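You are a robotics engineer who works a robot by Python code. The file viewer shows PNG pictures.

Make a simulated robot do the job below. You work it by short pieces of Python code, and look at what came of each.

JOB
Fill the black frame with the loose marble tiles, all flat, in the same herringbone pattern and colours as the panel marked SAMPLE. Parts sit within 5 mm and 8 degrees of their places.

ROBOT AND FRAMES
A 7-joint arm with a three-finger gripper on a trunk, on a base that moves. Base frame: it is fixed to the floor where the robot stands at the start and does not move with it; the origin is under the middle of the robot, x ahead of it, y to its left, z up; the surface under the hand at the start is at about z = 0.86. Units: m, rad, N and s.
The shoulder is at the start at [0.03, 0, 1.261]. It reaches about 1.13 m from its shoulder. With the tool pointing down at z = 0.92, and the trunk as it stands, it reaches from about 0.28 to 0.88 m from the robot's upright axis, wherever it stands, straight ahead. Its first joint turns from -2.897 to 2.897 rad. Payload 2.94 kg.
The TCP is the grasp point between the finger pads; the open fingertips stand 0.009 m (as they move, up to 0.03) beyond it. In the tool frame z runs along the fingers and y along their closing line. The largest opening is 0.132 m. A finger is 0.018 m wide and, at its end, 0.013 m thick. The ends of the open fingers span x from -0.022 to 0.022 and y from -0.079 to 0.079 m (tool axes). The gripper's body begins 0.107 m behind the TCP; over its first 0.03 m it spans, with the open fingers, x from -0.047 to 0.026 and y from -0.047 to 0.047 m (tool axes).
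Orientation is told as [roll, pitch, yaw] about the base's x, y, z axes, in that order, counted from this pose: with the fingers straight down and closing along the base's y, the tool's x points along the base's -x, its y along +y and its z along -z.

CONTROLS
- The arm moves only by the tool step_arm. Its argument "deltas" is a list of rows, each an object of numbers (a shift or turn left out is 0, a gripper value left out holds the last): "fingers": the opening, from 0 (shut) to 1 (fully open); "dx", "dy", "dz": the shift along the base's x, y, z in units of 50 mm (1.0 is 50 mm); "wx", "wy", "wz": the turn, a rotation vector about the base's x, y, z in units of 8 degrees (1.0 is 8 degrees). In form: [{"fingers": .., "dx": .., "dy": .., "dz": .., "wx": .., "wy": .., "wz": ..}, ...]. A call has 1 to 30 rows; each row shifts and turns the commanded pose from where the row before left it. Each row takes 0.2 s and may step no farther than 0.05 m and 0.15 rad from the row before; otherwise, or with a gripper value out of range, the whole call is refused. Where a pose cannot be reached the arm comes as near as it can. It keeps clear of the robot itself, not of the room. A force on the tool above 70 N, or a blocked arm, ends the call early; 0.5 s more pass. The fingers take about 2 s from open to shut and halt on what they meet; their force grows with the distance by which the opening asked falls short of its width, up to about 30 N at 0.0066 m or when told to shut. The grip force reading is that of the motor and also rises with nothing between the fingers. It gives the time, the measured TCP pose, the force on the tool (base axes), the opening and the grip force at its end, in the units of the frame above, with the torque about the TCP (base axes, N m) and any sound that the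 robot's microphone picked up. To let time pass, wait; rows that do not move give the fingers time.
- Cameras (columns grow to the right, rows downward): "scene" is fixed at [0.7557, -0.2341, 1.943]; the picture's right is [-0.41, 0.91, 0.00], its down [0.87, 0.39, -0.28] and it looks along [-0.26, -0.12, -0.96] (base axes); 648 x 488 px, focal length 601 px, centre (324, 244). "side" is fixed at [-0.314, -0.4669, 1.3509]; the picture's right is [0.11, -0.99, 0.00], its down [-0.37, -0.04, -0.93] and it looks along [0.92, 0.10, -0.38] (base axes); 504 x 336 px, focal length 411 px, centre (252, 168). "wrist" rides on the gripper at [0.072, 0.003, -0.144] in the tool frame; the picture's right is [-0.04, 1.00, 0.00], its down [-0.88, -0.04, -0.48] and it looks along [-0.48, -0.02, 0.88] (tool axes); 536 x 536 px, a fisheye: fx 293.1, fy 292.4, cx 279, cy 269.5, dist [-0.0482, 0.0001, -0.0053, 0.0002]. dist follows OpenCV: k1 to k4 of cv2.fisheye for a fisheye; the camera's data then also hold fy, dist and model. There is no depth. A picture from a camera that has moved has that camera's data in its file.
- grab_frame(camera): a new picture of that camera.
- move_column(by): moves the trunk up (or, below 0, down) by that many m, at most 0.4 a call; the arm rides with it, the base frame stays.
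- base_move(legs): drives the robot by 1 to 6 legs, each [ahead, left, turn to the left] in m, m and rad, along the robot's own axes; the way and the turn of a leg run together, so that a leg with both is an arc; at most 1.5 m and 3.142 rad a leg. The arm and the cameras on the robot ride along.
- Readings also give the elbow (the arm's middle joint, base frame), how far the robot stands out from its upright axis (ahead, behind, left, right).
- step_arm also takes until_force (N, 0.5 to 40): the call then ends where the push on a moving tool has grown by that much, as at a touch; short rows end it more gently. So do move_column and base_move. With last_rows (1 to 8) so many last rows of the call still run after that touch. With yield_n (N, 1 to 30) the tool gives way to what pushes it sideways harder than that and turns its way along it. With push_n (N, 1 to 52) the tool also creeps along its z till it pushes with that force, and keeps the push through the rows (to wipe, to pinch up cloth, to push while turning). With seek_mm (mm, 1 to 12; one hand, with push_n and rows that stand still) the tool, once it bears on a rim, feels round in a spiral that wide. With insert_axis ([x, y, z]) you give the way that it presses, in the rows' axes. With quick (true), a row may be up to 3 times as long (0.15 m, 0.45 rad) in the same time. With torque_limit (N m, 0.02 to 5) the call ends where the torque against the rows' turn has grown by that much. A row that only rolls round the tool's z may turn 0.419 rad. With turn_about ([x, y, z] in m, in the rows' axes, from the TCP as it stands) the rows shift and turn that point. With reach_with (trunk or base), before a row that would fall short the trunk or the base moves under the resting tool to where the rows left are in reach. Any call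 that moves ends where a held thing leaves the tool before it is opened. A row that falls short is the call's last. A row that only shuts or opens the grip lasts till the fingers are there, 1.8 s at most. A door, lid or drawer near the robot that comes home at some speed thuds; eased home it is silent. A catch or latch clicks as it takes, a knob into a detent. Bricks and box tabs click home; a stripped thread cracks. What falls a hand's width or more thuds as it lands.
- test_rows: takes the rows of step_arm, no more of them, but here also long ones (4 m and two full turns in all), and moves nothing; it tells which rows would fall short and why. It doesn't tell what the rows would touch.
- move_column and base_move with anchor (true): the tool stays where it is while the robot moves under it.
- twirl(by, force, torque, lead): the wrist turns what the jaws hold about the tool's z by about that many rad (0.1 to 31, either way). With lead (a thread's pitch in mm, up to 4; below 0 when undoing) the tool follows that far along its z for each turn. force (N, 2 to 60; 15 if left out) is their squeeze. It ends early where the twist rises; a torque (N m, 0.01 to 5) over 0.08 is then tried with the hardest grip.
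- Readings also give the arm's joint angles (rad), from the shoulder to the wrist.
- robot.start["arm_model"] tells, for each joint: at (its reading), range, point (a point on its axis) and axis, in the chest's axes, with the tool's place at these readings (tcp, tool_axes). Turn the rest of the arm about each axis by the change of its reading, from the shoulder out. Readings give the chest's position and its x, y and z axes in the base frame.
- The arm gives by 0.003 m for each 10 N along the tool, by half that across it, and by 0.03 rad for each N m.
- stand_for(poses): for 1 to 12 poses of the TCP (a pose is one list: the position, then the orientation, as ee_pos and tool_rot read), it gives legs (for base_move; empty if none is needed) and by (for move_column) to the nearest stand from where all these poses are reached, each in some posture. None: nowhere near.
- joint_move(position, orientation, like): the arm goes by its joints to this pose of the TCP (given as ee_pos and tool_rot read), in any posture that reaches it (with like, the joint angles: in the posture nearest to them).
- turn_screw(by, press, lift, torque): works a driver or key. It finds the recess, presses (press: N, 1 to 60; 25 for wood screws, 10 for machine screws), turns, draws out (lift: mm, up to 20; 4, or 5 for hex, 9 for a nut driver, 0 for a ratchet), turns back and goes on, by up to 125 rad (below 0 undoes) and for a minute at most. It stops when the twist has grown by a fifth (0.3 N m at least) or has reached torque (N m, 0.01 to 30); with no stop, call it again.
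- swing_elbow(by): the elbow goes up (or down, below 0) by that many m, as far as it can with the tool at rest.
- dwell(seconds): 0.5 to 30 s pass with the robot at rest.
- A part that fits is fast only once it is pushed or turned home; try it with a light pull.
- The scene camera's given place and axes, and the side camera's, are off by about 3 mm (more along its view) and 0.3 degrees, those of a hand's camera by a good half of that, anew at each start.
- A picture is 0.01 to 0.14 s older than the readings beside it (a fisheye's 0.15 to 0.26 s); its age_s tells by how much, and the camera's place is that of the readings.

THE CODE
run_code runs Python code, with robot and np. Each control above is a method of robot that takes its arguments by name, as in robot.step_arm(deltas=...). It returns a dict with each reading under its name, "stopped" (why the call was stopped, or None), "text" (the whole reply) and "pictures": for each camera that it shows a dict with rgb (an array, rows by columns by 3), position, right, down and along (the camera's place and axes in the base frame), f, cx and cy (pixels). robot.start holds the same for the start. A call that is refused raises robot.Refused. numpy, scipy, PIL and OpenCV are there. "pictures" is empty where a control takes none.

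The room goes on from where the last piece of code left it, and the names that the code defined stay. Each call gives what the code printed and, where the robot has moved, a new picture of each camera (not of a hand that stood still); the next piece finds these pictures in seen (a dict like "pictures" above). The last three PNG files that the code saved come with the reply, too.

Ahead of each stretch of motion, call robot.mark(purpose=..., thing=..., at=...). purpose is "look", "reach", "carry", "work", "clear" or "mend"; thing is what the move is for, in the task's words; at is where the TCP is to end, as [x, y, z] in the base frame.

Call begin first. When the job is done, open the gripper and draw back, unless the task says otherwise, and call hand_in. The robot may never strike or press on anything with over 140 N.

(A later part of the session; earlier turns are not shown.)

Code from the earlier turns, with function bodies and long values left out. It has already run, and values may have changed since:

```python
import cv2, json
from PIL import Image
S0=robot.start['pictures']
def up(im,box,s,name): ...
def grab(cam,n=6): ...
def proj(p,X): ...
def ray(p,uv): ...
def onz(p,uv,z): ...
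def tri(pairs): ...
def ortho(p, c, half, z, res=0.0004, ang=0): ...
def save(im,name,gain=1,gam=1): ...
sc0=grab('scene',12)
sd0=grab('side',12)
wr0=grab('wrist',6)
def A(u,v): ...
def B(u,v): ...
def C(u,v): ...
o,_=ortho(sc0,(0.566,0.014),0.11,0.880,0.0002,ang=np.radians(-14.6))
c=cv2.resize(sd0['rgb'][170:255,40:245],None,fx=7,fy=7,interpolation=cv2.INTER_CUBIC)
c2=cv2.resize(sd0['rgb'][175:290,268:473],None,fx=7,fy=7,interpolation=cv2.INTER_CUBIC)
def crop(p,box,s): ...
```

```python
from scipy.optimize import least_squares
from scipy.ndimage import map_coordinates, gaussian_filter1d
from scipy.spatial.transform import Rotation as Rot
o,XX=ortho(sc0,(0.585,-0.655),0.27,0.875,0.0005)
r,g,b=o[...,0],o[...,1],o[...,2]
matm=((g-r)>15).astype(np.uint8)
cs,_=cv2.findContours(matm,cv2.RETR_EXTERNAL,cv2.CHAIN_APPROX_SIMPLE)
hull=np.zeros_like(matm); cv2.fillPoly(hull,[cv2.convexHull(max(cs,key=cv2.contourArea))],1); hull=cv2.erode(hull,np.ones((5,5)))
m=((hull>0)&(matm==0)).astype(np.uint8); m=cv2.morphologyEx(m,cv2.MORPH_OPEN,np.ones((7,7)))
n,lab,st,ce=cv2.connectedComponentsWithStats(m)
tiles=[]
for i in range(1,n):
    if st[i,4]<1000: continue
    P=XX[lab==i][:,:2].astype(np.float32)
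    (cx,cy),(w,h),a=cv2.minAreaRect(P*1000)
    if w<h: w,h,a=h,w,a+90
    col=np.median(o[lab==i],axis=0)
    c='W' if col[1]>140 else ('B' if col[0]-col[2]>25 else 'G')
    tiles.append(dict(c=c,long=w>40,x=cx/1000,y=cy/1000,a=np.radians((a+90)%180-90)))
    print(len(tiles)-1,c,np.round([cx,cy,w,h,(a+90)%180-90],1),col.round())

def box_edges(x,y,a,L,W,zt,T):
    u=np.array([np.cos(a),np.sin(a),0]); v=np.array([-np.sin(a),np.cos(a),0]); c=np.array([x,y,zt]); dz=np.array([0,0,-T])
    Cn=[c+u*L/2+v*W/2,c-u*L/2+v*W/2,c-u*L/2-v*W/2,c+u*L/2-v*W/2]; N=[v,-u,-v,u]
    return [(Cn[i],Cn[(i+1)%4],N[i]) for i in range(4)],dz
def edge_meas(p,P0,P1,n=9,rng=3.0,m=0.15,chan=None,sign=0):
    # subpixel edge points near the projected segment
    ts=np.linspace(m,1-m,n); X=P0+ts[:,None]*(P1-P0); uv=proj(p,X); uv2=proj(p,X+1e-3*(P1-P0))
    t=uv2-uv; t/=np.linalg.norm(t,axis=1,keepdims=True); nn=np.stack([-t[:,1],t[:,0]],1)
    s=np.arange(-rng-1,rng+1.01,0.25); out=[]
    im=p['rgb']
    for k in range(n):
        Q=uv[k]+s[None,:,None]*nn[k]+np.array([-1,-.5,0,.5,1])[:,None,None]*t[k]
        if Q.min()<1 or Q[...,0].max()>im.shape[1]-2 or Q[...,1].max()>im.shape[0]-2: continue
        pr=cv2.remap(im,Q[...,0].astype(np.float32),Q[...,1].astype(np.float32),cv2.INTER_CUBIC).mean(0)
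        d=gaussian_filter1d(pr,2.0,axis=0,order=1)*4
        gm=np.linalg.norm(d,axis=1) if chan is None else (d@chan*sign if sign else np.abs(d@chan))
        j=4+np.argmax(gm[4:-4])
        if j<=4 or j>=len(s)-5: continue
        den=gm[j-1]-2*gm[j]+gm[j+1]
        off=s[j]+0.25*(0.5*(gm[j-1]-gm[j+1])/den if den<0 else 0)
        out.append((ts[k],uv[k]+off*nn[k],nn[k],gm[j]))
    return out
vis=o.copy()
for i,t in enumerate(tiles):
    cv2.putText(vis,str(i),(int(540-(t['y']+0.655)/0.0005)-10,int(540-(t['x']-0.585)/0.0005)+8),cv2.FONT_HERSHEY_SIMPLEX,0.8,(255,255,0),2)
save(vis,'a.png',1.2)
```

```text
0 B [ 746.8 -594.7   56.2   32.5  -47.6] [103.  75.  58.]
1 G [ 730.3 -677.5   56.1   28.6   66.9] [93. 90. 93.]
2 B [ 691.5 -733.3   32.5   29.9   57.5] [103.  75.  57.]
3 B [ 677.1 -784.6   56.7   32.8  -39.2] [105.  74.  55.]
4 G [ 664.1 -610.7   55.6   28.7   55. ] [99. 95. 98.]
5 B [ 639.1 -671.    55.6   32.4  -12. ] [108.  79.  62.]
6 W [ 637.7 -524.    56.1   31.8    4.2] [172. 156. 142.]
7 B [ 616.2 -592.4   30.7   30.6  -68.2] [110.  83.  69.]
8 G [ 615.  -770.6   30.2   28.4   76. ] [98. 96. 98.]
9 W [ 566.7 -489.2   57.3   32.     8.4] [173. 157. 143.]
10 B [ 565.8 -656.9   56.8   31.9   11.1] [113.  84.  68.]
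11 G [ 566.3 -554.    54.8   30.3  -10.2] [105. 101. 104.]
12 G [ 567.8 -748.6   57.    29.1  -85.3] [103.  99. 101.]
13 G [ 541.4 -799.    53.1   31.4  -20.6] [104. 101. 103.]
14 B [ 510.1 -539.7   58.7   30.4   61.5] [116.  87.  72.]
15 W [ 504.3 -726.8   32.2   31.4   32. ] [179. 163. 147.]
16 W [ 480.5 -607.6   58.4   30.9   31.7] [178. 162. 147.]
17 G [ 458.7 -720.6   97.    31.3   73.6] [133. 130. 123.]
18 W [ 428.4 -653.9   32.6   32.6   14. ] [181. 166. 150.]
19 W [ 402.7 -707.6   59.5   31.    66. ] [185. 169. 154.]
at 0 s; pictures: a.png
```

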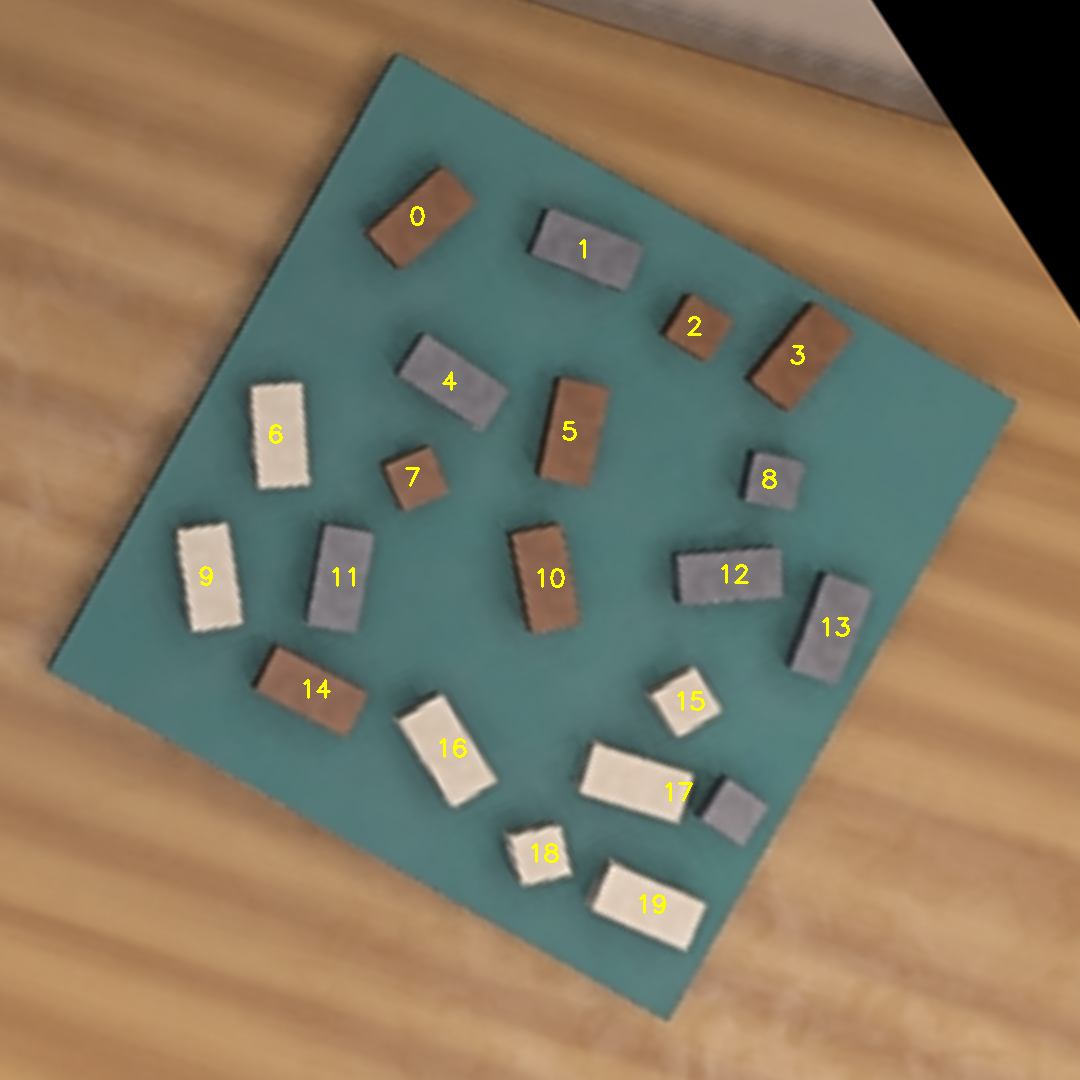

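```python
from scipy.special import ndtr
tiles[17]=dict(c='W',long=True,x=0.4635,y=-0.7035,a=np.radians(73.6))
tiles.append(dict(c='G',long=False,x=0.450,y=-0.7525,a=np.radians(-30)))
def faces(c,R,L,W,T):
    # c: centre of the top face, R columns u,v,n
    u,v,n=R[:,0],R[:,1],R[:,2]
    Cn=[c+u*L/2+v*W/2,c-u*L/2+v*W/2,c-u*L/2-v*W/2,c+u*L/2-v*W/2]; N=[v,-u,-v,u]
    F=[(np.array(Cn),n)]
    for i in range(4):
        a,b=Cn[i],Cn[(i+1)%4]
        F.append((np.array([b,a,a-n*T,b-n*T]),N[i]))
    return F
def Rz(a): return Rot.from_euler('z',a).as_matrix()
def sdist(p,D,poly):
    Q=poly-p['position']; Nn=np.cross(Q,np.roll(Q,-1,0)); Nn/=np.linalg.norm(Nn,axis=1,keepdims=True)
    Nn*=np.sign(Nn@Q.mean(0))[:,None]
    return D@Nn.T*p['f']
def cover(sd,s): return ndtr(sd/s).prod(1)
def lum(im): return im@np.array([.299,.587,.114],np.float32)
def tile_patch(p,F,marg,others=(),extra=None):
    pts=np.vstack([f[0] for f in F]); uv=proj(p,pts)
    H,Wd=p['rgb'].shape[:2]; m=np.zeros((H,Wd),np.uint8)
    cv2.fillConvexPoly(m,cv2.convexHull(np.round(uv).astype(np.int32)),1)
    m=cv2.dilate(m,cv2.getStructuringElement(cv2.MORPH_ELLIPSE,(2*marg+1,)*2))
    for Fo in others:
        uo=proj(p,np.vstack([f[0] for f in Fo])); mo=np.zeros_like(m)
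        cv2.fillConvexPoly(mo,cv2.convexHull(np.round(uo).astype(np.int32)),1); m[cv2.dilate(mo,np.ones((5,5)))>0]=0
    if extra is not None: m[extra>0]=0
    vv,uu=np.nonzero(m); uv=np.stack([uu,vv],1).astype(float)
    I=p['rgb'][vv,uu].astype(float)
    return dict(uv=uv,D=ray(p,uv),Y=lum(I),I=I,vis=[k for k,f in enumerate(F) if (p['position']-f[0].mean(0))@f[1]>0.004])
def tile_res(p,pa,F,s1=0.65,s2=1.6,sh=0.0,wc=0.35):
    sds=[sdist(p,pa['D'],F[k][0]) for k in pa['vis']]
    c1=[cover(s,s1) for s in sds]; c2=[cover(s,s2) for s in sds]
    cv_=[(1+sh)*a-sh*b for a,b in zip(c1,c2)]
    sil=np.sum(cv_,0); bg=1-sil
    uv=pa['uv']-pa['uv'].mean(0); uv=uv/np.abs(uv).max()
    sca=0.006*p['f']/np.linalg.norm(F[0][0].mean(0)-p['position'])
    ao=np.sum([cover(s,sca) for s in sds],0)
    def basis(cv_,bg): return np.stack(cv_+[bg,bg*uv[:,0],bg*uv[:,1],bg*ao,bg*ao*uv[:,0],bg*ao*uv[:,1]],1)
    Bm=basis(cv_,bg)
    co=np.linalg.solve(Bm.T@Bm+1e-4*np.eye(Bm.shape[1]),Bm.T@pa['Y']); r=[Bm@co-pa['Y']]
    if wc:
        B2=np.stack([np.sum(c2,0),np.ones(len(uv))],1); ch=pa['I'][:,0]-pa['I'][:,1]
        r.append(wc*(B2@np.linalg.lstsq(B2,ch,rcond=None)[0]-ch))
    return np.concatenate(r)
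TL,TW,TT=0.051,0.025,0.009
def tF(t,z,L=None,W=None,T=None): 
    L=L or TL; W=W or TW; T=T or TT
    return faces(np.array([t['x'],t['y'],z]),Rz(t['a']),L if t['long'] else W,W,T)
zt=0.876
for it in range(2):
  for i,t in enumerate(tiles):
    pa=tile_patch(sc0,tF(t,zt),4,[tF(s,zt) for s in tiles if s is not t])
    f=lambda q: tile_res(sc0,pa,tF(dict(t,x=q[0],y=q[1],a=q[2]),zt,q[3],q[4]),sh=0.4)
    s=least_squares(f,[t['x'],t['y'],t['a'],TL,TW],x_scale=[1e-3,1e-3,.03,1e-3,1e-3])
    t['x'],t['y'],t['a']=s.x[:3]
    if it: print(i,t['c'],np.round(s.x*[1e3,1e3,57.3,1e3,1e3],2),np.std(s.fun).round(2))
# heights and thickness from the side camera
for i,t in enumerate(tiles):
    pa=tile_patch(sd0,tF(t,zt),4,[tF(s,zt) for s in tiles if s is not t])
    f=lambda q: tile_res(sd0,pa,tF(dict(t,y=q[0]),q[1],T=q[2]),sh=0.4)
    s=least_squares(f,[t['y'],zt,TT],x_scale=1e-3)
    print(i,t['c'],np.round((s.x-[t['y'],0,0])*1e3,2),np.std(s.fun).round(2))
```

```text
0 B [ 745.93 -596.08  -48.28   50.33   25.42] 2.82
1 G [ 729.94 -678.72   67.93   51.59   25.1 ] 2.33
2 B [ 691.32 -734.38   58.09 1061.76   24.57] 2.82
3 B [ 676.33 -785.88  -39.54   50.04   25.19] 3.03
4 G [ 663.93 -611.83   56.01   51.19   24.66] 2.34
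5 B [ 638.57 -672.28  -12.24   50.73   25.61] 2.65
6 W [ 637.32 -524.78    4.14   51.7    25.71] 3.0
7 B [ 615.64 -593.31  -67.4    50.99   25.13] 2.56
8 G [ 614.45 -771.95   77.15   51.     25.2 ] 2.84
9 W [ 566.37 -489.77    8.69   51.64   25.94] 3.32
10 B [ 565.54 -658.08   11.4    50.98   25.1 ] 3.06
11 G [ 565.72 -555.19  -10.62   51.3    25.19] 2.49
12 G [ 567.01 -749.76  -85.4    51.03   25.16] 3.28
13 G [ 540.21 -800.74  -20.87   50.81   25.5 ] 2.9
14 B [ 509.11 -540.77   62.71   51.39   24.71] 2.21
15 W [ 503.77 -727.88   32.12   51.     25.77] 3.35
16 W [ 479.69 -608.48   32.29   51.83   25.86] 3.53
17 W [ 463.41 -702.9    72.79   51.92   25.98] 3.02
18 W [ 427.58 -655.01   13.62   51.     25.58] 4.49
19 W [ 401.77 -709.15   66.54   51.89   25.88] 3.16
20 G [ 448.98 -752.02  -33.75   51.     24.83] 2.71
0 B [ -1.11 880.59   7.58] 3.28
1 G [ -1.2  872.23  -8.41] 5.82
2 B [-8.200e-01  8.804e+02  8.150e+00] 4.81
3 B [-8.6000e-01  8.8032e+02  7.4500e+00] 7.72
4 G [-6.3000e-01  8.8078e+02  8.8200e+00] 3.61
5 B [-2.0000e-02  8.8051e+02  7.7600e+00] 3.8
6 W [-4.2000e-01  8.8272e+02  8.1000e-01] 5.02
7 B [-1.1000e-01  8.8086e+02  8.0800e+00] 3.01
8 G [ 4.0000e-02  8.7145e+02 -9.3700e+00] 4.28
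9 W [1.1000e-01 8.8189e+02 8.1100e+00] 5.27
10 B [1.1000e-01 8.8018e+02 7.3900e+00] 3.51
11 G [2.2000e-01 8.8091e+02 9.1000e+00] 3.32
12 G [5.000e-02 8.804e+02 8.890e+00] 3.77
13 G [2.20e-01 8.80e+02 7.14e+00] 4.15
14 B [6.4000e-01 8.8121e+02 8.1900e+00] 3.69
15 W [5.6000e-01 8.8076e+02 8.7100e+00] 6.84
16 W [  1.03 881.44   7.07] 5.98
17 W [  0.95 880.85   6.64] 7.06
18 W [  0.94 881.16   7.14] 5.43
19 W [  1.36 880.87   7.41] 6.05
20 G [8.2000e-01 8.8031e+02 8.6700e+00] 4.18
at 0 s; pictures: none, as the robot has not moved
```

```python
o,X=ortho(wr0,(0,-0.4),1.0,0.0,0.002)
def px(x,y): return (int(500-(y+0.4)/0.002),int(500-(x-0)/0.002))
cv2.circle(o,px(0,0),135,(255,0,0),2); cv2.circle(o,px(-0.04,-0.36),135,(0,255,0),2)
save(o,'a.png',1.1)
print(onz(sc0,[(440,2),(503,48)],0))
E=onz(sc0,[(160,0),(607,360)],0.865); print(E)
d=E[1]-E[0]; nrm=np.array([d[1],-d[0]]); nrm/=np.linalg.norm(nrm); print(nrm,np.degrees(np.arctan2(nrm[1],nrm[0])),E[0,:2]@nrm)
poses=[[tiles[i]['x'],tiles[i]['y'],z,0,0,yw] for i,yw in [(3,-0.69),(1,-0.38),(0,-0.84),(13,-0.36),(19,-0.41)] for z in (0.9,0.97)]+[[0.62,-0.16,0.9,0,0,-0.3],[0.45,-0.25,0.9,0,0,-0.3]]
print(robot.stand_for(poses=[[float(v) for v in p] for p in poses])['text'])
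for st_ in [(-0.04,-0.36),(-0.06,-0.42),(-0.08,-0.48)]:
    print(st_,'edge',round(E[0,:2]@nrm-np.array(st_)@nrm,3),[round(float(np.hypot(t['x']-st_[0],t['y']-st_[1])),2) for t in tiles],np.hypot(0.538-st_[0],-0.208-st_[1]))
```

```text
[[-8.30586500e-01 -4.61039602e-01  2.22044605e-16]
 [-7.37239873e-01 -1.73548059e-01  2.22044605e-16]]
[[ 0.11503183 -0.90444947  0.865     ]
 [ 0.45486232  0.17956897  0.865     ]]
[ 0.95421025 -0.29913674] -17.405761135065365 0.38031861813313905
legs: [[0.0, -0.3, 0.0]]
by: 0.0
(-0.04, -0.36) edge 0.311 [0.82, 0.83, 0.82, 0.83, 0.75, 0.75, 0.7, 0.7, 0.77, 0.62, 0.67, 0.64, 0.72, 0.73, 0.58, 0.66, 0.58, 0.61, 0.55, 0.56, 0.63] 0.5976520726978198
(-0.06, -0.42) edge 0.312 [0.82, 0.83, 0.81, 0.82, 0.75, 0.74, 0.71, 0.7, 0.76, 0.63, 0.67, 0.64, 0.71, 0.71, 0.58, 0.64, 0.57, 0.59, 0.54, 0.54, 0.61] 0.6344667051942128
(-0.08, -0.48) edge 0.313 [0.83, 0.83, 0.81, 0.82, 0.76, 0.74, 0.72, 0.7, 0.75, 0.65, 0.67, 0.65, 0.7, 0.7, 0.59, 0.63, 0.57, 0.59, 0.54, 0.53, 0.59] 0.6752095970881931
at 0 s; pictures: scene, wrist, side, a.png
```

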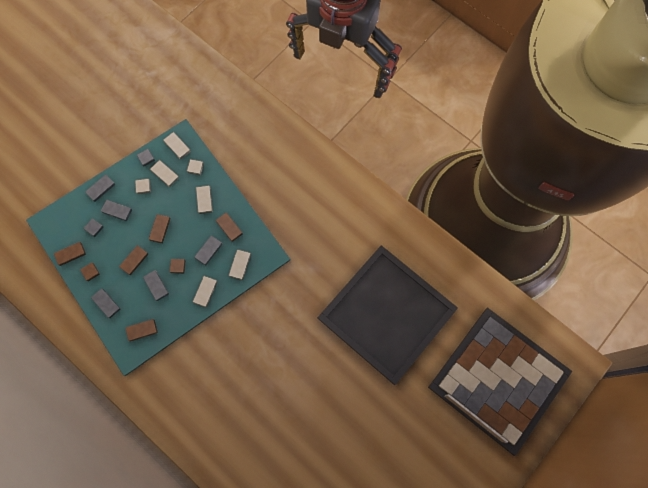

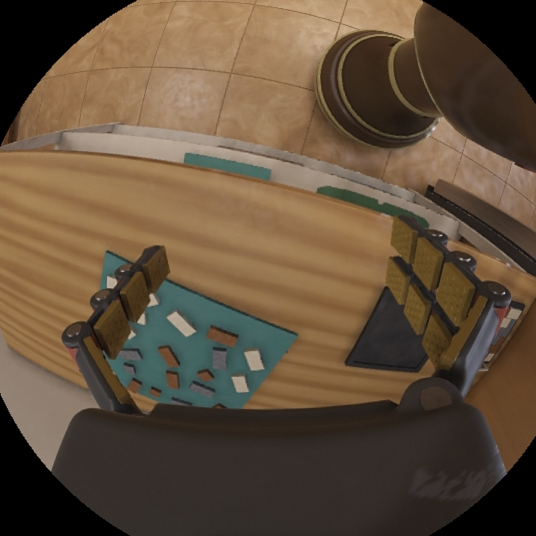

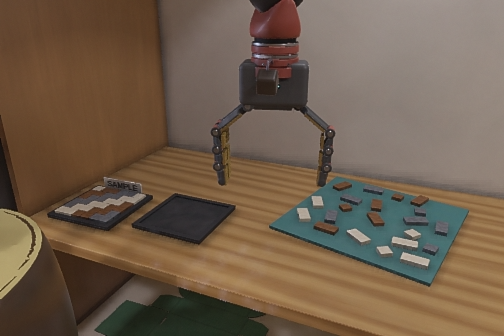

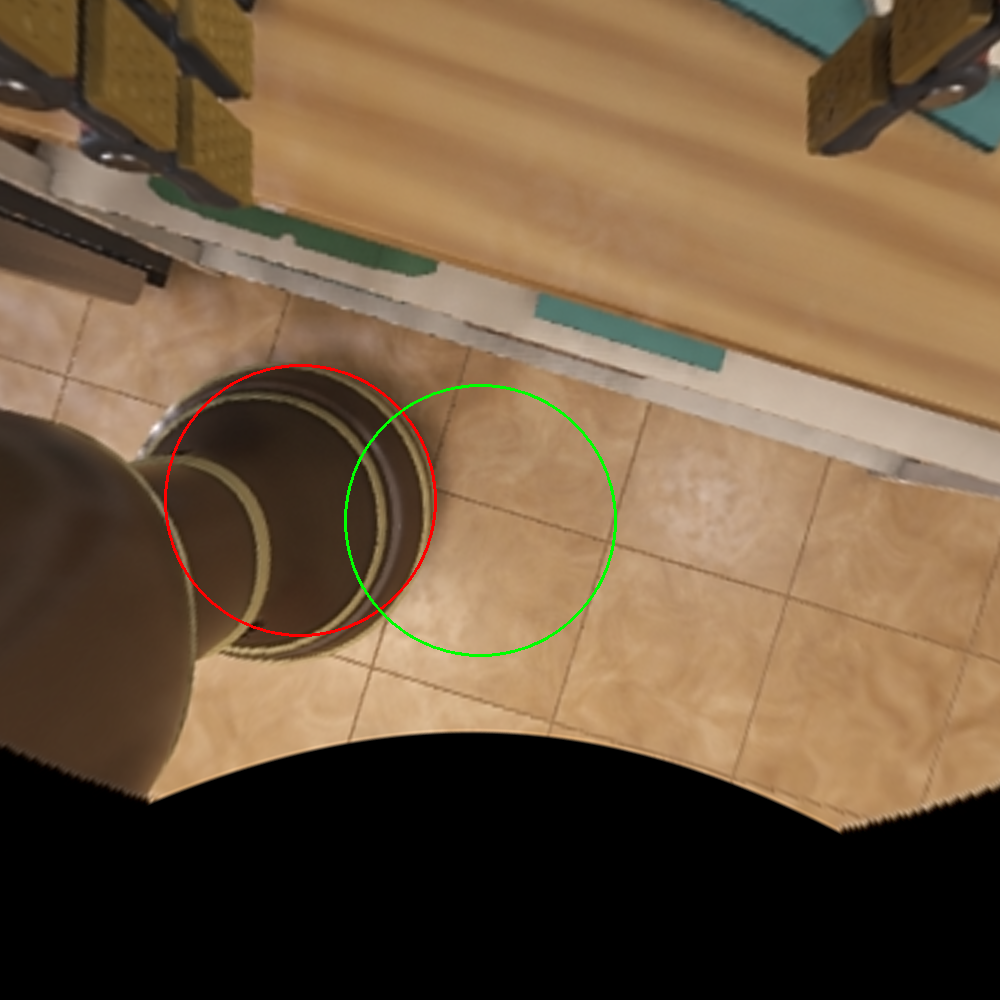

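```python
TT=0.008
slots=[('W','H',5,0.5),('G','V',3.5,0),('B','S',5,2),('W','H',4,1.5),('B','V',4.5,3),('G','H',5,4.5),('B','S',2,0),('G','V',2.5,1),('W','H',3,2.5),('B','V',3.5,4),('G','S',4,5),('B','H',1,0.5),('G','V',1.5,2),('W','H',2,3.5),('B','V',2.5,5),('W','S',0,0),('B','H',0,1.5),('G','V',0.5,3),('W','H',1,4.5),('G','S',0,4),('W','S',0,5)]
def rect(c,a,x0,x1,y0,y1):
    P=np.array([[x0,y0],[x1,y0],[x1,y1],[x0,y1]]); return P@Rz(a)[:2,:2].T+c
def pdist(P,Q):
    def sep(P,Q):
        best=-1
        for i in range(4):
            e=P[(i+1)%4]-P[i]; n=np.array([e[1],-e[0]])/np.linalg.norm(e); best=max(best,((Q-P[i])@n).min())
        return best
    return max(sep(P,Q),sep(Q,P))
def trect(t): 
    L=TL if t['long'] else TW
    return rect(np.array([t['x'],t['y']]),t['a'],-L/2,L/2,-TW/2,TW/2)
def fing(t,yaw,w,extra=0.009):
    g=(w+extra)/2; c=np.array([t['x'],t['y']])
    return [rect(c,yaw,-0.022,0.022,g,g+0.013),rect(c,yaw,-0.009,0.009,-g-0.013,-g)]
Fa=np.radians(-16.9)
opts={}
for i,t in enumerate(tiles):
    for kind in (['H','V'] if t['long'] else ['S']):
        base=t['a']-(np.pi/2 if kind=='H' else 0); stp=np.pi/2 if kind=='S' else np.pi
        L_=[]
        for k in range(-4,5):
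            yw=base+k*stp
            if np.radians(-150)<yw<np.radians(100):
                fg=fing(t,yw,TL if kind=='H' else TW)
                L_.append((yw,{j:min(pdist(f,trect(s)) for f in fg) for j,s in enumerate(tiles) if j!=i}))
        opts[i,kind]=L_
beam=[(0,frozenset(range(21)),[])]
for s in slots:
    nb={}
    for cost,rem,pl in beam:
        for i in rem:
            if tiles[i]['c']!=s[0] or (i,s[1]) not in opts: continue
            for yw,cl in opts[i,s[1]]:
                c=min([cl[j] for j in rem if j!=i]+[0.03])
                cc=cost+abs(yw-Fa)**1.5+(max(0,0.007-c)*400)**2+(50 if c<0.002 else 0)
                r2=rem-{i}
                if r2 not in nb or nb[r2][0]>cc: nb[r2]=(cc,r2,pl+[(i,yw,c)])
    beam=sorted(nb.values(),key=lambda z:z[0])[:3000]
plan=beam[0][2]
for s,(i,yw,c) in zip(slots,plan): print(s,i,round(np.degrees(yw)),round(c*1e3,1))
```

```text
('W', 'H', 5, 0.5) 9 -81 8.9
('G', 'V', 3.5, 0) 11 -11 17.0
('B', 'S', 5, 2) 2 -32 5.9
('W', 'H', 4, 1.5) 6 -86 30.0
('B', 'V', 4.5, 3) 14 63 30.0
('G', 'H', 5, 4.5) 1 -22 17.1
('B', 'S', 2, 0) 7 23 7.9
('G', 'V', 2.5, 1) 4 56 30.0
('W', 'H', 3, 2.5) 16 -58 10.1
('B', 'V', 3.5, 4) 3 -40 30.0
('G', 'S', 4, 5) 20 -124 11.9
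('B', 'H', 1, 0.5) 0 42 30.0
('G', 'V', 1.5, 2) 12 95 7.4
('W', 'H', 2, 3.5) 17 -17 9.3
('B', 'V', 2.5, 5) 5 -12 29.9
('W', 'S', 0, 0) 18 14 5.1
('B', 'H', 0, 1.5) 10 -79 30.0
('G', 'V', 0.5, 3) 13 -21 27.5
('W', 'H', 1, 4.5) 19 -23 30.0
('G', 'S', 0, 4) 8 -13 30.0
('W', 'S', 0, 5) 15 -58 30.0
at 0 s; pictures: none, as the robot has not moved
```

```python
R0=np.diag([-1.,1,-1])
def Rtool(rpy): return Rot.from_euler('xyz',rpy).as_matrix()@R0
LOG=[]
def show(r): print({k:r[k] for k in ('clock','ee_pos','tool_rot','force','wrist_torque','finger_gap','gripper_force','stopped')})
robot.mark(purpose='reach',thing='first white marble tile (stand where mat and frame are both in reach)',at=[0.194,-0.809,1.106])
r=robot.base_move(legs=[[-0.06,-0.38,0.0]])
print(r['text'])
```

```text
clock: 3.1
ee_pos: [0.1931, -0.8088, 1.1066]
tool_rot: [0.0, 0.002, -0.001]
force: [-0.4, -0.2, -0.3]
wrist_torque: [-0.04, 0.03, 0.02]
finger_gap: 0.1323
gripper_force: 0.1
joint angles: [1.091, 0.03, 0.56, 1.791, 0.0, 0.759, -1.091]
elbow: [0.0465, -0.5298, 1.6468]
trunk travel left (down, up): [-0.325, 0.215]
robot x, y, heading: [-0.0617, -0.3798, -0.002]
stands out: [0.316, 0.279, 0.27, 0.516]
chest position: [-0.0578, -0.3824, 1.2601]
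chest axes: [[1.0, -0.0012, -0.0021], [0.0012, 1.0, 0.0012], [0.0021, -0.0012, 1.0]]
at 3 s; pictures: scene, wrist, side
```

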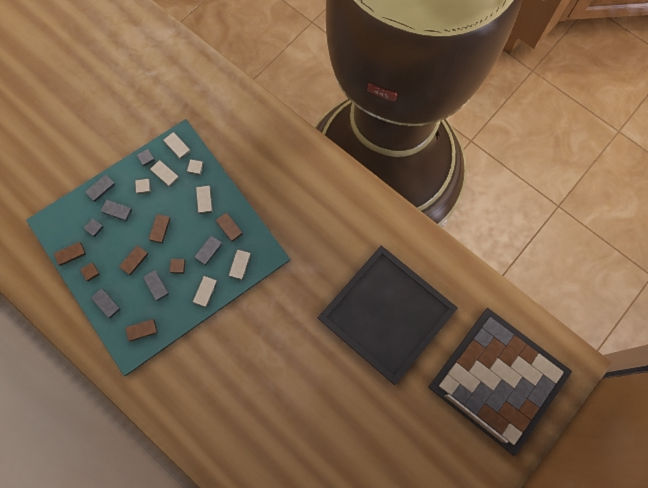

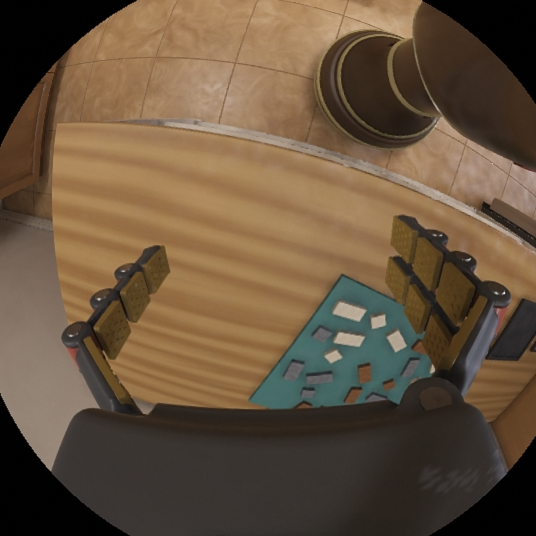

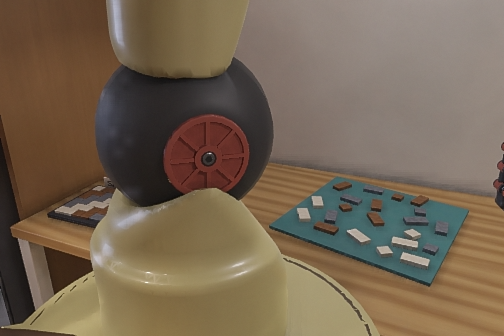

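```python
def snap(tag,n=4):
    rs=[robot.grab_frame(camera='wrist') for i in range(n)]
    p=dict(rs[-1]['pictures']['wrist']); p['rgb']=np.mean([q['pictures']['wrist']['rgb'].astype(np.float32) for q in rs],axis=0)
    p['tag']=tag; p['ee']=np.array(last['ee_pos']); p['rpy']=np.array(last['tool_rot']); p['gap']=last['finger_gap']; p['cmd']=cmd['p'].copy(); p['cyaw']=cmd['yaw']
    LOG.append(p); return p
last=r
cmd=dict(p=np.array(r['ee_pos'],float),yaw=0.0,f=1.0)
wr1=snap('start2')
GM=0.1323
def rows_for(P,Y,Fi):
    rows=[]; p=cmd['p'].copy(); y=cmd['yaw']
    for q,yw,f in zip(P,Y,Fi):
        d=(np.array(q)-p)/0.05
        rows.append(dict(dx=float(d[0]),dy=float(d[1]),dz=float(d[2]),wz=float((yw-y)/np.radians(8)),fingers=float(f))); p=np.array(q,float); y=yw
    return rows
def send(P,Y=None,Fi=None,**kw):
    global last
    Y=[cmd['yaw']]*len(P) if Y is None else Y; Fi=[cmd['f']]*len(P) if Fi is None else Fi
    last=robot.step_arm(deltas=rows_for(P,Y,Fi),**kw)
    cmd.update(p=np.array(P[-1],float),yaw=float(Y[-1]),f=float(Fi[-1]))
    return last
def sstep(u): u=np.clip(u,0,1); return u*u*(3-2*u)
def arc(p1,yaw1,gap=None,h0=0.06,h1=0.05,lift=0.0):
    # a flowing path: up from where the hand is, over, and down onto p1
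    p0=cmd['p']+[0,0,lift]; p1=np.array(p1,float); u=np.linspace(0,1,400)[:,None]
    c0=p0+[0,0,h0]; c1=p1+[0,0,h1]
    Cv=(1-u)**3*p0+3*(1-u)**2*u*c0+3*(1-u)*u**2*c1+u**3*p1
    if lift: Cv=np.vstack([cmd['p'],Cv])
    s=np.r_[0,np.cumsum(np.linalg.norm(np.diff(Cv,axis=0),axis=1))]
    for n in range(5,31):
        w=np.minimum(1,np.minimum(np.arange(1,n+1)/3.2,np.arange(n,0,-1)/3.2)); sk=np.cumsum(w)/w.sum()*s[-1]
        P=np.stack([np.interp(sk,s,Cv[:,k]) for k in range(3)],1)
        wy=w.copy(); 
        if lift: wy[0]=0; wy[1]*=0.4
        wy[-1]*=0.3
        Y=cmd['yaw']+(yaw1-cmd['yaw'])*np.cumsum(wy)/wy.sum()
        if np.diff(np.r_[0,sk]).max()<0.048 and np.abs(np.diff(np.r_[cmd['yaw'],Y])).max()<0.145: break
    Fi=[cmd['f'] if (gap is None or (lift and k<2)) else gap/GM for k in range(n)]
    return list(P),list(Y),Fi
t=tiles[9]; yw=plan[0][1]
tgt=[t['x'],t['y'],0.945]
P,Y,Fi=arc(tgt,yw,gap=0.060,h0=0.0,h1=0.09)
print(len(P),robot.test_rows(deltas=rows_for(P,Y,Fi))['text'])
robot.mark(purpose='reach',thing='white marble tile',at=[t['x'],t['y'],0.906])
r=send(P,Y,Fi); print(r['text']); print(cmd)
w=snap('hover9')
save(crop(w,(130,130,430,430),4),'a.png')
```

```text
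14 every row is in reach
clock: 7.1
ee_pos: [0.5644, -0.4899, 0.9462]
tool_rot: [-0.002, 0.003, -1.416]
force: [-0.6, 0.2, 0.4]
wrist_torque: [0.01, 0.04, 0.0]
finger_gap: 0.0602
gripper_force: 0.1
joint angles: [0.183, 0.492, 0.592, 1.424, 0.005, 0.632, 1.229]
elbow: [0.2881, -0.4409, 1.5264]
joints allow a turn about the tool's z of: [1.745, -4.189]
trunk travel left (down, up): [-0.325, 0.215]
robot x, y, heading: [-0.0616, -0.3795, -0.002]
stands out: [0.686, 0.279, 0.27, 0.27]
chest position: [-0.0538, -0.3811, 1.2609]
chest axes: [[1.0, -0.0011, -0.0053], [0.0011, 1.0, 0.0], [0.0053, 0.0, 1.0]]
{'p': array([ 0.56637372, -0.48976551,  0.945     ]), 'yaw': -1.4190905879812272, 'f': 0.4535147392290249}
at 7 s; pictures: scene, wrist, side, a.png
```

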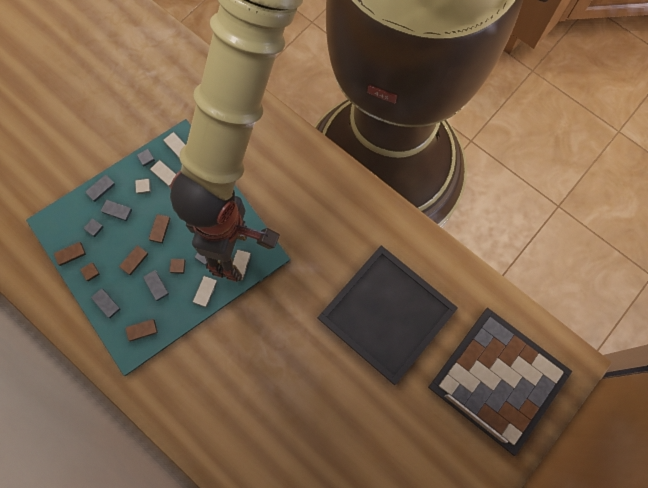

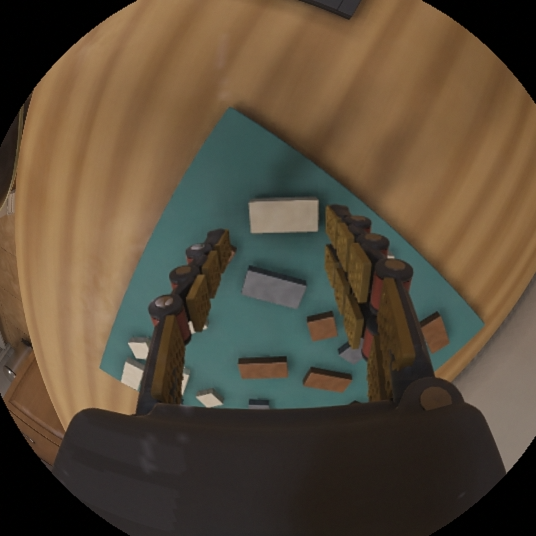

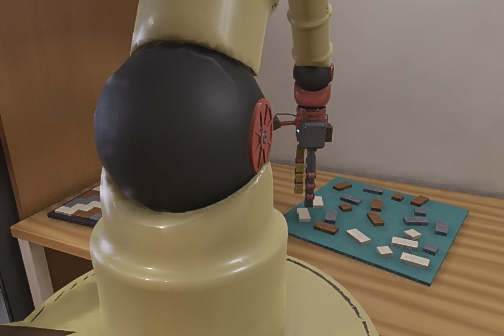

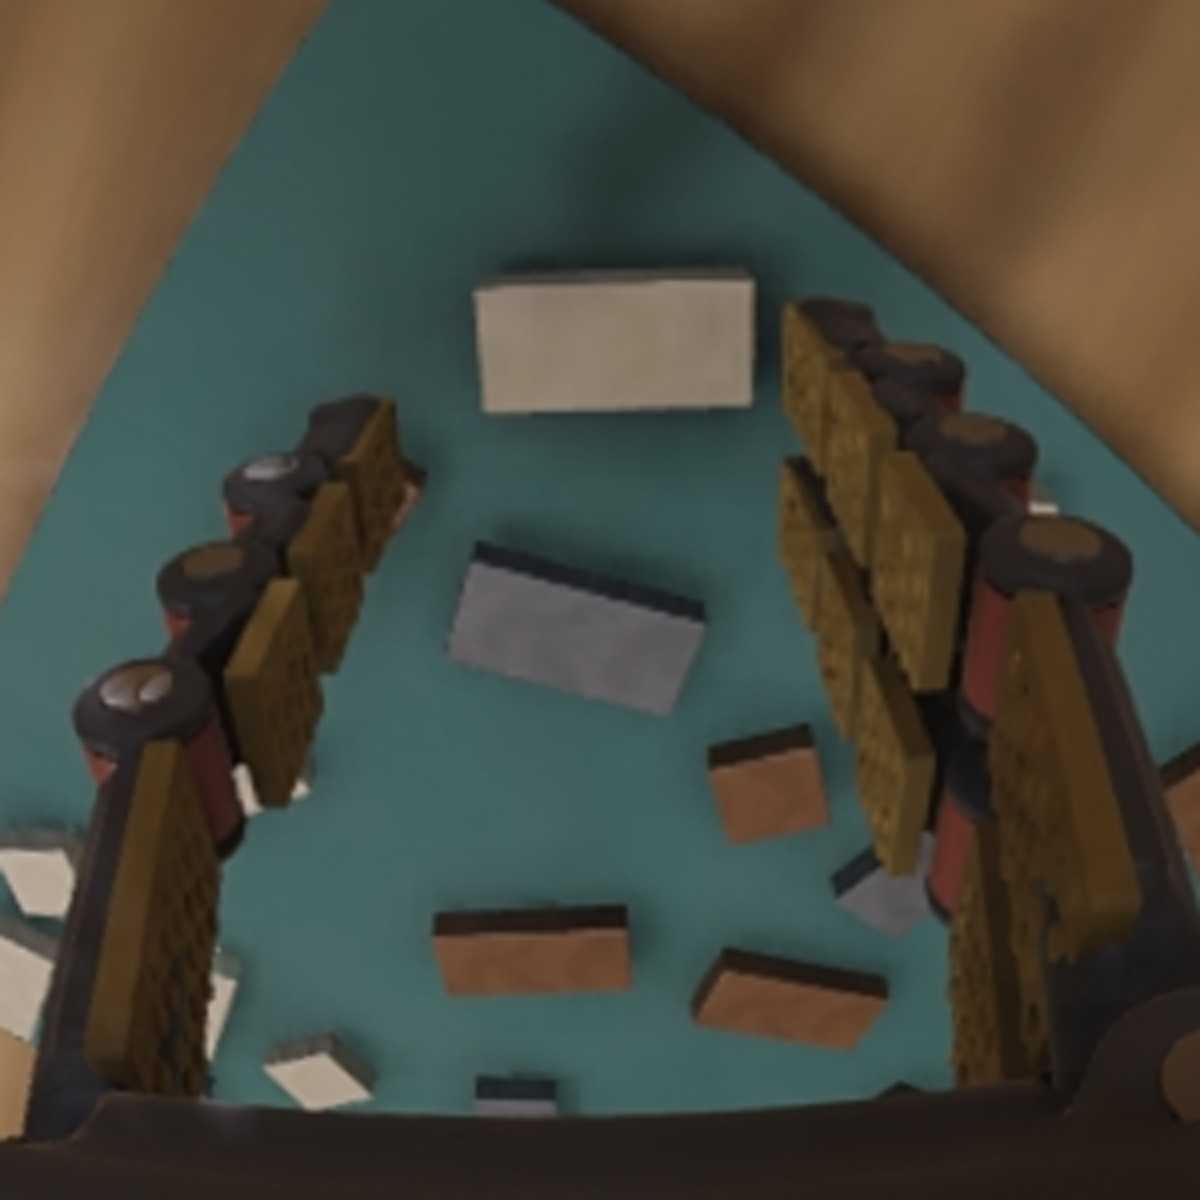

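```python
def cam_in_tool(p):
    R=Rtool(p['rpy']); return R.T@(p['position']-p['ee']), R.T@np.stack([p['right'],p['down'],p['along']],1)
for p in (wr1,w): print(cam_in_tool(p))
vis9=[9,11,7,10,5]
for i in vis9:
    t=tiles[i]; zt=0.878
    f0=dict(t)
    for it in range(2):
        pa=tile_patch(w,tF(f0,zt),5)
        f=lambda q: tile_res(w,pa,tF(dict(t,x=q[0],y=q[1],a=q[2]),q[3],T=q[4]),sh=0.3)
        s=least_squares(f,[f0['x'],f0['y'],f0['a'],zt,TT],x_scale=[1e-3,1e-3,.03,1e-3,1e-3])
        f0.update(x=s.x[0],y=s.x[1],a=s.x[2]); zt=s.x[3]
    print(i,np.round((s.x-[t['x'],t['y'],t['a'],0,0])*[1e3,1e3,57.3,1e3,1e3],2),np.std(s.fun).round(2))
save(np.hstack([crop(w,(200,195,250,285),12),crop(w,(312,195,362,285),12)]),'a.png',2.2,0.9)
```

```text
(array([ 0.07329542,  0.004127  , -0.1455537 ]), array([[-4.16009957e-02, -8.79088301e-01, -4.74880616e-01],
       [ 9.99142100e-01, -3.66199814e-02, -1.97268900e-02],
       [ 1.67980977e-05, -4.75259126e-01,  8.79851999e-01]]))
(array([ 0.07132142,  0.00399158, -0.14449496]), array([[-4.24555317e-02, -8.79226240e-01, -4.74443912e-01],
       [ 9.99104681e-01, -3.71599430e-02, -2.05486124e-02],
       [ 4.74437643e-04, -4.74866442e-01,  8.80023488e-01]]))
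9 [ 1.5400e+00  4.7500e+00 -2.2000e-01  8.8294e+02  9.9400e+00] 3.0
11 [ 1.250e+00  3.700e+00 -2.100e-01  8.804e+02  9.350e+00] 2.4
7 [  1.47   4.37  -1.3  881.46   8.35] 2.97
10 [ 1.1400e+00  3.8400e+00 -6.4000e-01  8.8058e+02  8.4300e+00] 3.32
5 [1.3200e+00 3.8500e+00 1.4000e-01 8.8112e+02 8.9400e+00] 2.9
at 7 s; pictures: a.png
```

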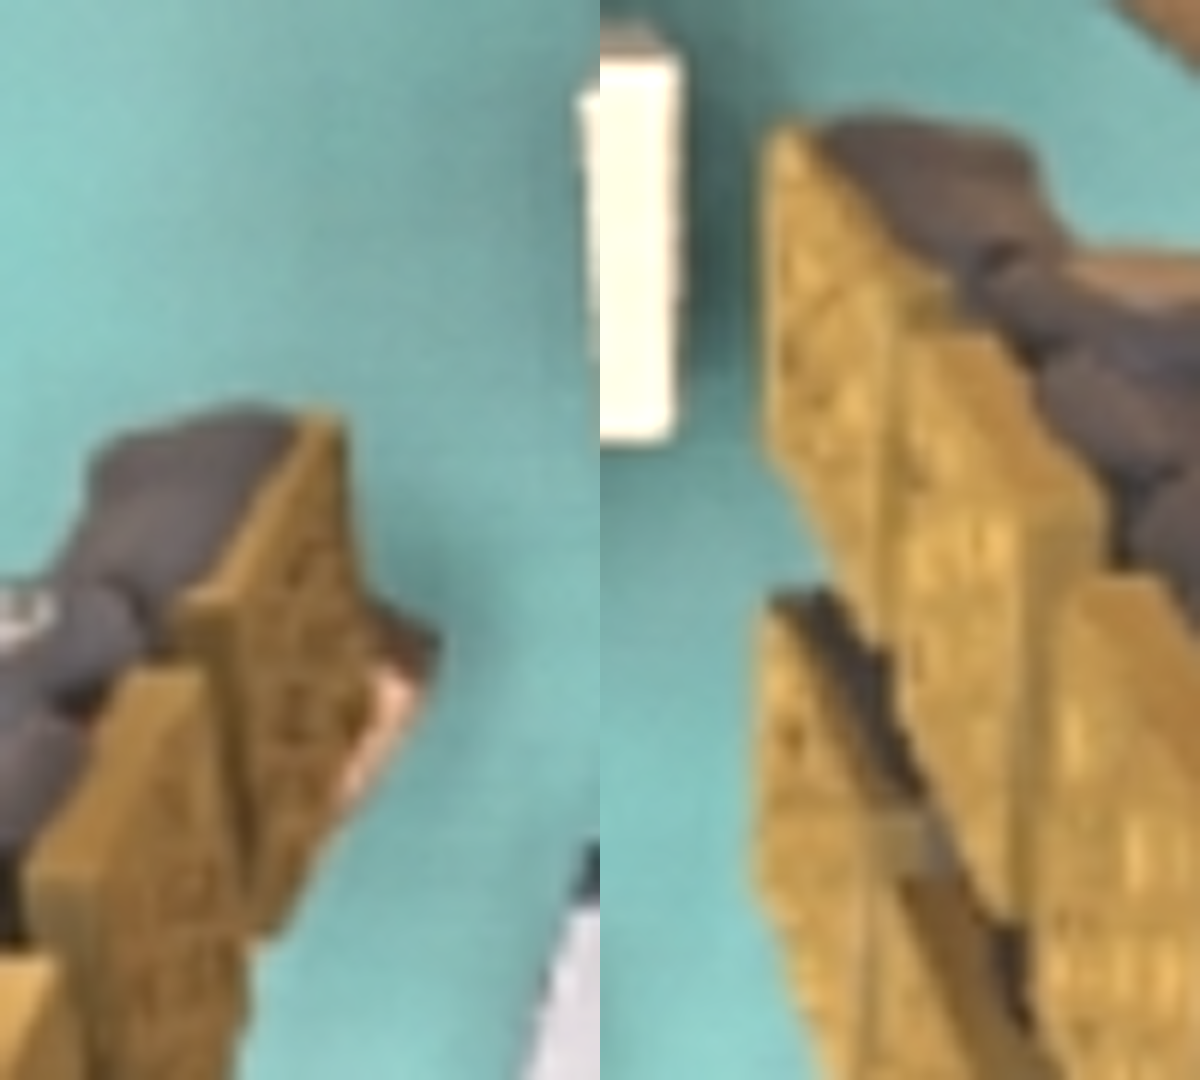

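```python
print(last['pictures']['wrist']['position'],last['pictures']['wrist']['along'],last['ee_pos'])
for i in range(3):
    g=robot.grab_frame(camera='wrist'); print(g['text']); print({k:v for k,v in g['pictures']['wrist'].items() if k in('position','along','right')})
p=dict(S0['wrist'],ee=np.array(robot.start['ee_pos']),rpy=np.array(robot.start['tool_rot'])); print(cam_in_tool(p))
print(wr0['position'],S0['wrist']['position'])
def W2(u,v): return (200+(u+.5)/12-.5,195+(v+.5)/12-.5) if u<600 else (312+(u-600+.5)/12-.5,195+(v+.5)/12-.5)
ct=np.array([0.072,0.003,-0.144]); Rc=cam_in_tool(w)[1]
pt=dict(w,position=ct,right=Rc[:,0],down=Rc[:,1],along=Rc[:,2])
for nm,uv,y in [('thumb near',(347,410),-.0301),('thumb far',(372,680),-.0301),('R1 near',(764,122),.0301),('R1 far',(764,455),.0301),('R2 near',(762,600),.0301),('R2 far',(752,890),.0301)]:
    d=ray(pt,W2(*uv)); print(nm,np.round((ct+d*(0.0295-ct[2])/d[2])*1e3,2))
```

```text
Traceback (most recent call last):
  File "code12", line 1, in <module>
    print(last['pictures']['wrist']['position'],last['pictures']['wrist']['along'],last['ee_pos'])
          ~~~~~~~~~~~~~~~~^^^^^^^^^
KeyError: 'wrist'
at 7 s; pictures: none, as the robot has not moved
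```

```python
print(last['pictures'].keys(), seen['wrist']['position'], last['ee_pos'])
for i in range(3):
    g=robot.grab_frame(camera='wrist'); print(g['text'][:300]); print({k:v for k,v in g['pictures']['wrist'].items() if k in('position','along','right')})
p=dict(S0['wrist'],ee=np.array(robot.start['ee_pos']),rpy=np.array(robot.start['tool_rot'])); print(cam_in_tool(p))
print(wr0['position'],S0['wrist']['position'])
def W2(u,v): return (200+(u+.5)/12-.5,195+(v+.5)/12-.5) if u<600 else (312+(u-600+.5)/12-.5,195+(v+.5)/12-.5)
ct=np.array([0.072,0.003,-0.144]); Rc=cam_in_tool(w)[1]
pt=dict(w,position=ct,right=Rc[:,0],down=Rc[:,1],along=Rc[:,2])
for nm,uv,y in [('thumb near',(347,410),-.0301),('thumb far',(372,680),-.0301),('R1 near',(764,122),.0301),('R1 far',(764,455),.0301),('R2 near',(762,600),.0301),('R2 far',(752,890),.0301)]:
    d=ray(pt,W2(*uv)); print(nm,np.round((ct+d*(0.0295-ct[2])/d[2])*1e3,2))
```

```text
dict_keys([]) [ 0.5577 -0.4192  1.0909] [0.5644, -0.4899, 0.9462]
taken
{'position': array([ 0.5577, -0.4192,  1.0909]), 'right': array([ 0.9937,  0.1121, -0.0026]), 'along': array([ 0.0507, -0.4696, -0.8814])}
taken
{'position': array([ 0.5577, -0.4192,  1.0909]), 'right': array([ 0.9937,  0.1121, -0.0026]), 'along': array([ 0.0507, -0.4696, -0.8814])}
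taken
{'position': array([ 0.5577, -0.4192,  1.0909]), 'right': array([ 0.9937,  0.1121, -0.0026]), 'along': array([ 0.0507, -0.4696, -0.8814])}
(array([ 0.07329152,  0.0029157 , -0.14434816]), array([[-0.04209939, -0.8787881 , -0.47537971],
       [ 0.99914217, -0.03646869, -0.02098565],
       [ 0.00121409, -0.47583242,  0.87961079]]))
[ 0.1811 -0.4265  1.2504] [ 0.1811 -0.4265  1.2504]
thumb near [  9.38 -31.95  29.5 ]
thumb far [ -6.49 -32.34  29.5 ]
R1 near [22.71 29.34 29.5 ]
R1 far [ 4.15 29.59 29.5 ]
R2 near [-4.32 29.66 29.5 ]
R2 far [-22.22  29.59  29.5 ]
at 7 s; pictures: none, as the robot has not moved
```

```python
Rcs=[cam_in_tool(q)[1] for q in (p,wr1,w)]
U_,_,Vt=np.linalg.svd(np.mean(Rcs,0)); RC=U_@Vt
CT=np.array([0.072,0.003,-0.144])
def hand(p):
    M=np.stack([p['right'],p['down'],p['along']],1); U_,_,Vt=np.linalg.svd(M); R=U_@Vt@RC.T
    return p['position']-R@CT, R, Rot.from_matrix(R@R0).as_euler('xyz')
for q in (wr0,wr1,w): print(hand(q)[0].round(4),hand(q)[2].round(4))
ZT=0.8808; TT=0.0085
def fit_tile(p,t,z,others=(),extra=None,marg=5,its=2):
    f0=dict(t); d=0.0
    for it in range(its):
        pa=tile_patch(p,tF(f0,z),marg,others,extra)
        f=lambda q: tile_res(p,pa,tF(dict(t,x=q[0],y=q[1],a=q[2]),z,TL+q[3],TW+q[3]),sh=0.3)
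        s=least_squares(f,[f0['x'],f0['y'],f0['a'],d],x_scale=[1e-3,1e-3,.03,1e-3])
        f0.update(x=s.x[0],y=s.x[1],a=s.x[2]); d=s.x[3]
    f0['d']=d; f0['res']=np.std(s.fun); return f0
t9=fit_tile(w,tiles[9],ZT); print(t9)
GC=np.array([0.001,-0.00125])   # grasp centre in the tool's x,y
hp,hR,he=hand(w)
yw=t9['a']-np.pi/2
tg=np.array([t9['x'],t9['y'],0])-Rtool([he[0],he[1],yw])@np.r_[GC,0.027]
dxy=tg[:2]-hp[:2]; dyaw=yw-he[2]; print(dxy,dyaw)
c0=cmd['p'].copy(); dz=0.906-hp[2]
P=[c0+[dxy[0]*a,dxy[1]*a,dz*b] for a,b in [(.5,.2),(.9,.55),(1,.85),(1,1)]]
Y=[cmd['yaw']+dyaw*a for a in (.5,.9,1,1)]
P+=[P[-1]+[0,0,-0.0008*k] for k in range(1,13)]; Y+=[Y[-1]]*12
r=send(P,Y,until_force=2.0); print(r['text'])
w2=snap('touch9'); print(hand(w2)[0].round(4),hand(w2)[2].round(4))
save(crop(w2,(180,150,380,350),5),'a.png',1.5)
```

```text
[ 0.2529 -0.4294  1.1063] [ 0.0014  0.0015 -0.001 ]
[ 0.1918 -0.8076  1.1082] [ 0.0006  0.002  -0.0006]
[ 0.5655 -0.4904  0.9467] [-0.0019  0.0035 -1.4164]
{'c': 'W', 'long': True, 'x': np.float64(0.5680215067644723), 'y': np.float64(-0.48567111087067766), 'a': np.float64(0.14797752124752156), 'd': np.float64(0.000333738012567693), 'res': np.float64(3.2166386170946946)}
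[0.00401105 0.00378876] -0.006403732345773516
clock: 11.7
ee_pos: [0.5705, -0.4863, 0.8988]
tool_rot: [0.001, 0.004, -1.424]
force: [-0.4, -0.8, -0.4]
wrist_torque: [0.01, 0.01, 0.0]
finger_gap: 0.0602
gripper_force: 0.2
joint angles: [0.178, 0.572, 0.613, 1.382, 0.014, 0.567, 1.234]
elbow: [0.3074, -0.4424, 1.495]
joints allow a turn about the tool's z of: [1.745, -4.189]
trunk travel left (down, up): [-0.325, 0.215]
robot x, y, heading: [-0.0616, -0.3796, -0.002]
stands out: [0.689, 0.278, 0.27, 0.27]
chest position: [-0.0534, -0.3811, 1.2608]
chest axes: [[1.0, -0.0011, -0.0056], [0.0011, 1.0, 0.0], [0.0056, 0.0, 1.0]]
stopped in row 16: the force on the tool changed by as much as was asked; the commanded pose now lies on the row's line, as far along as the tool got
[ 0.5693 -0.487   0.8976] [ 0.0021  0.0048 -1.4274]
at 12 s; pictures: scene, wrist, side, a.png
```

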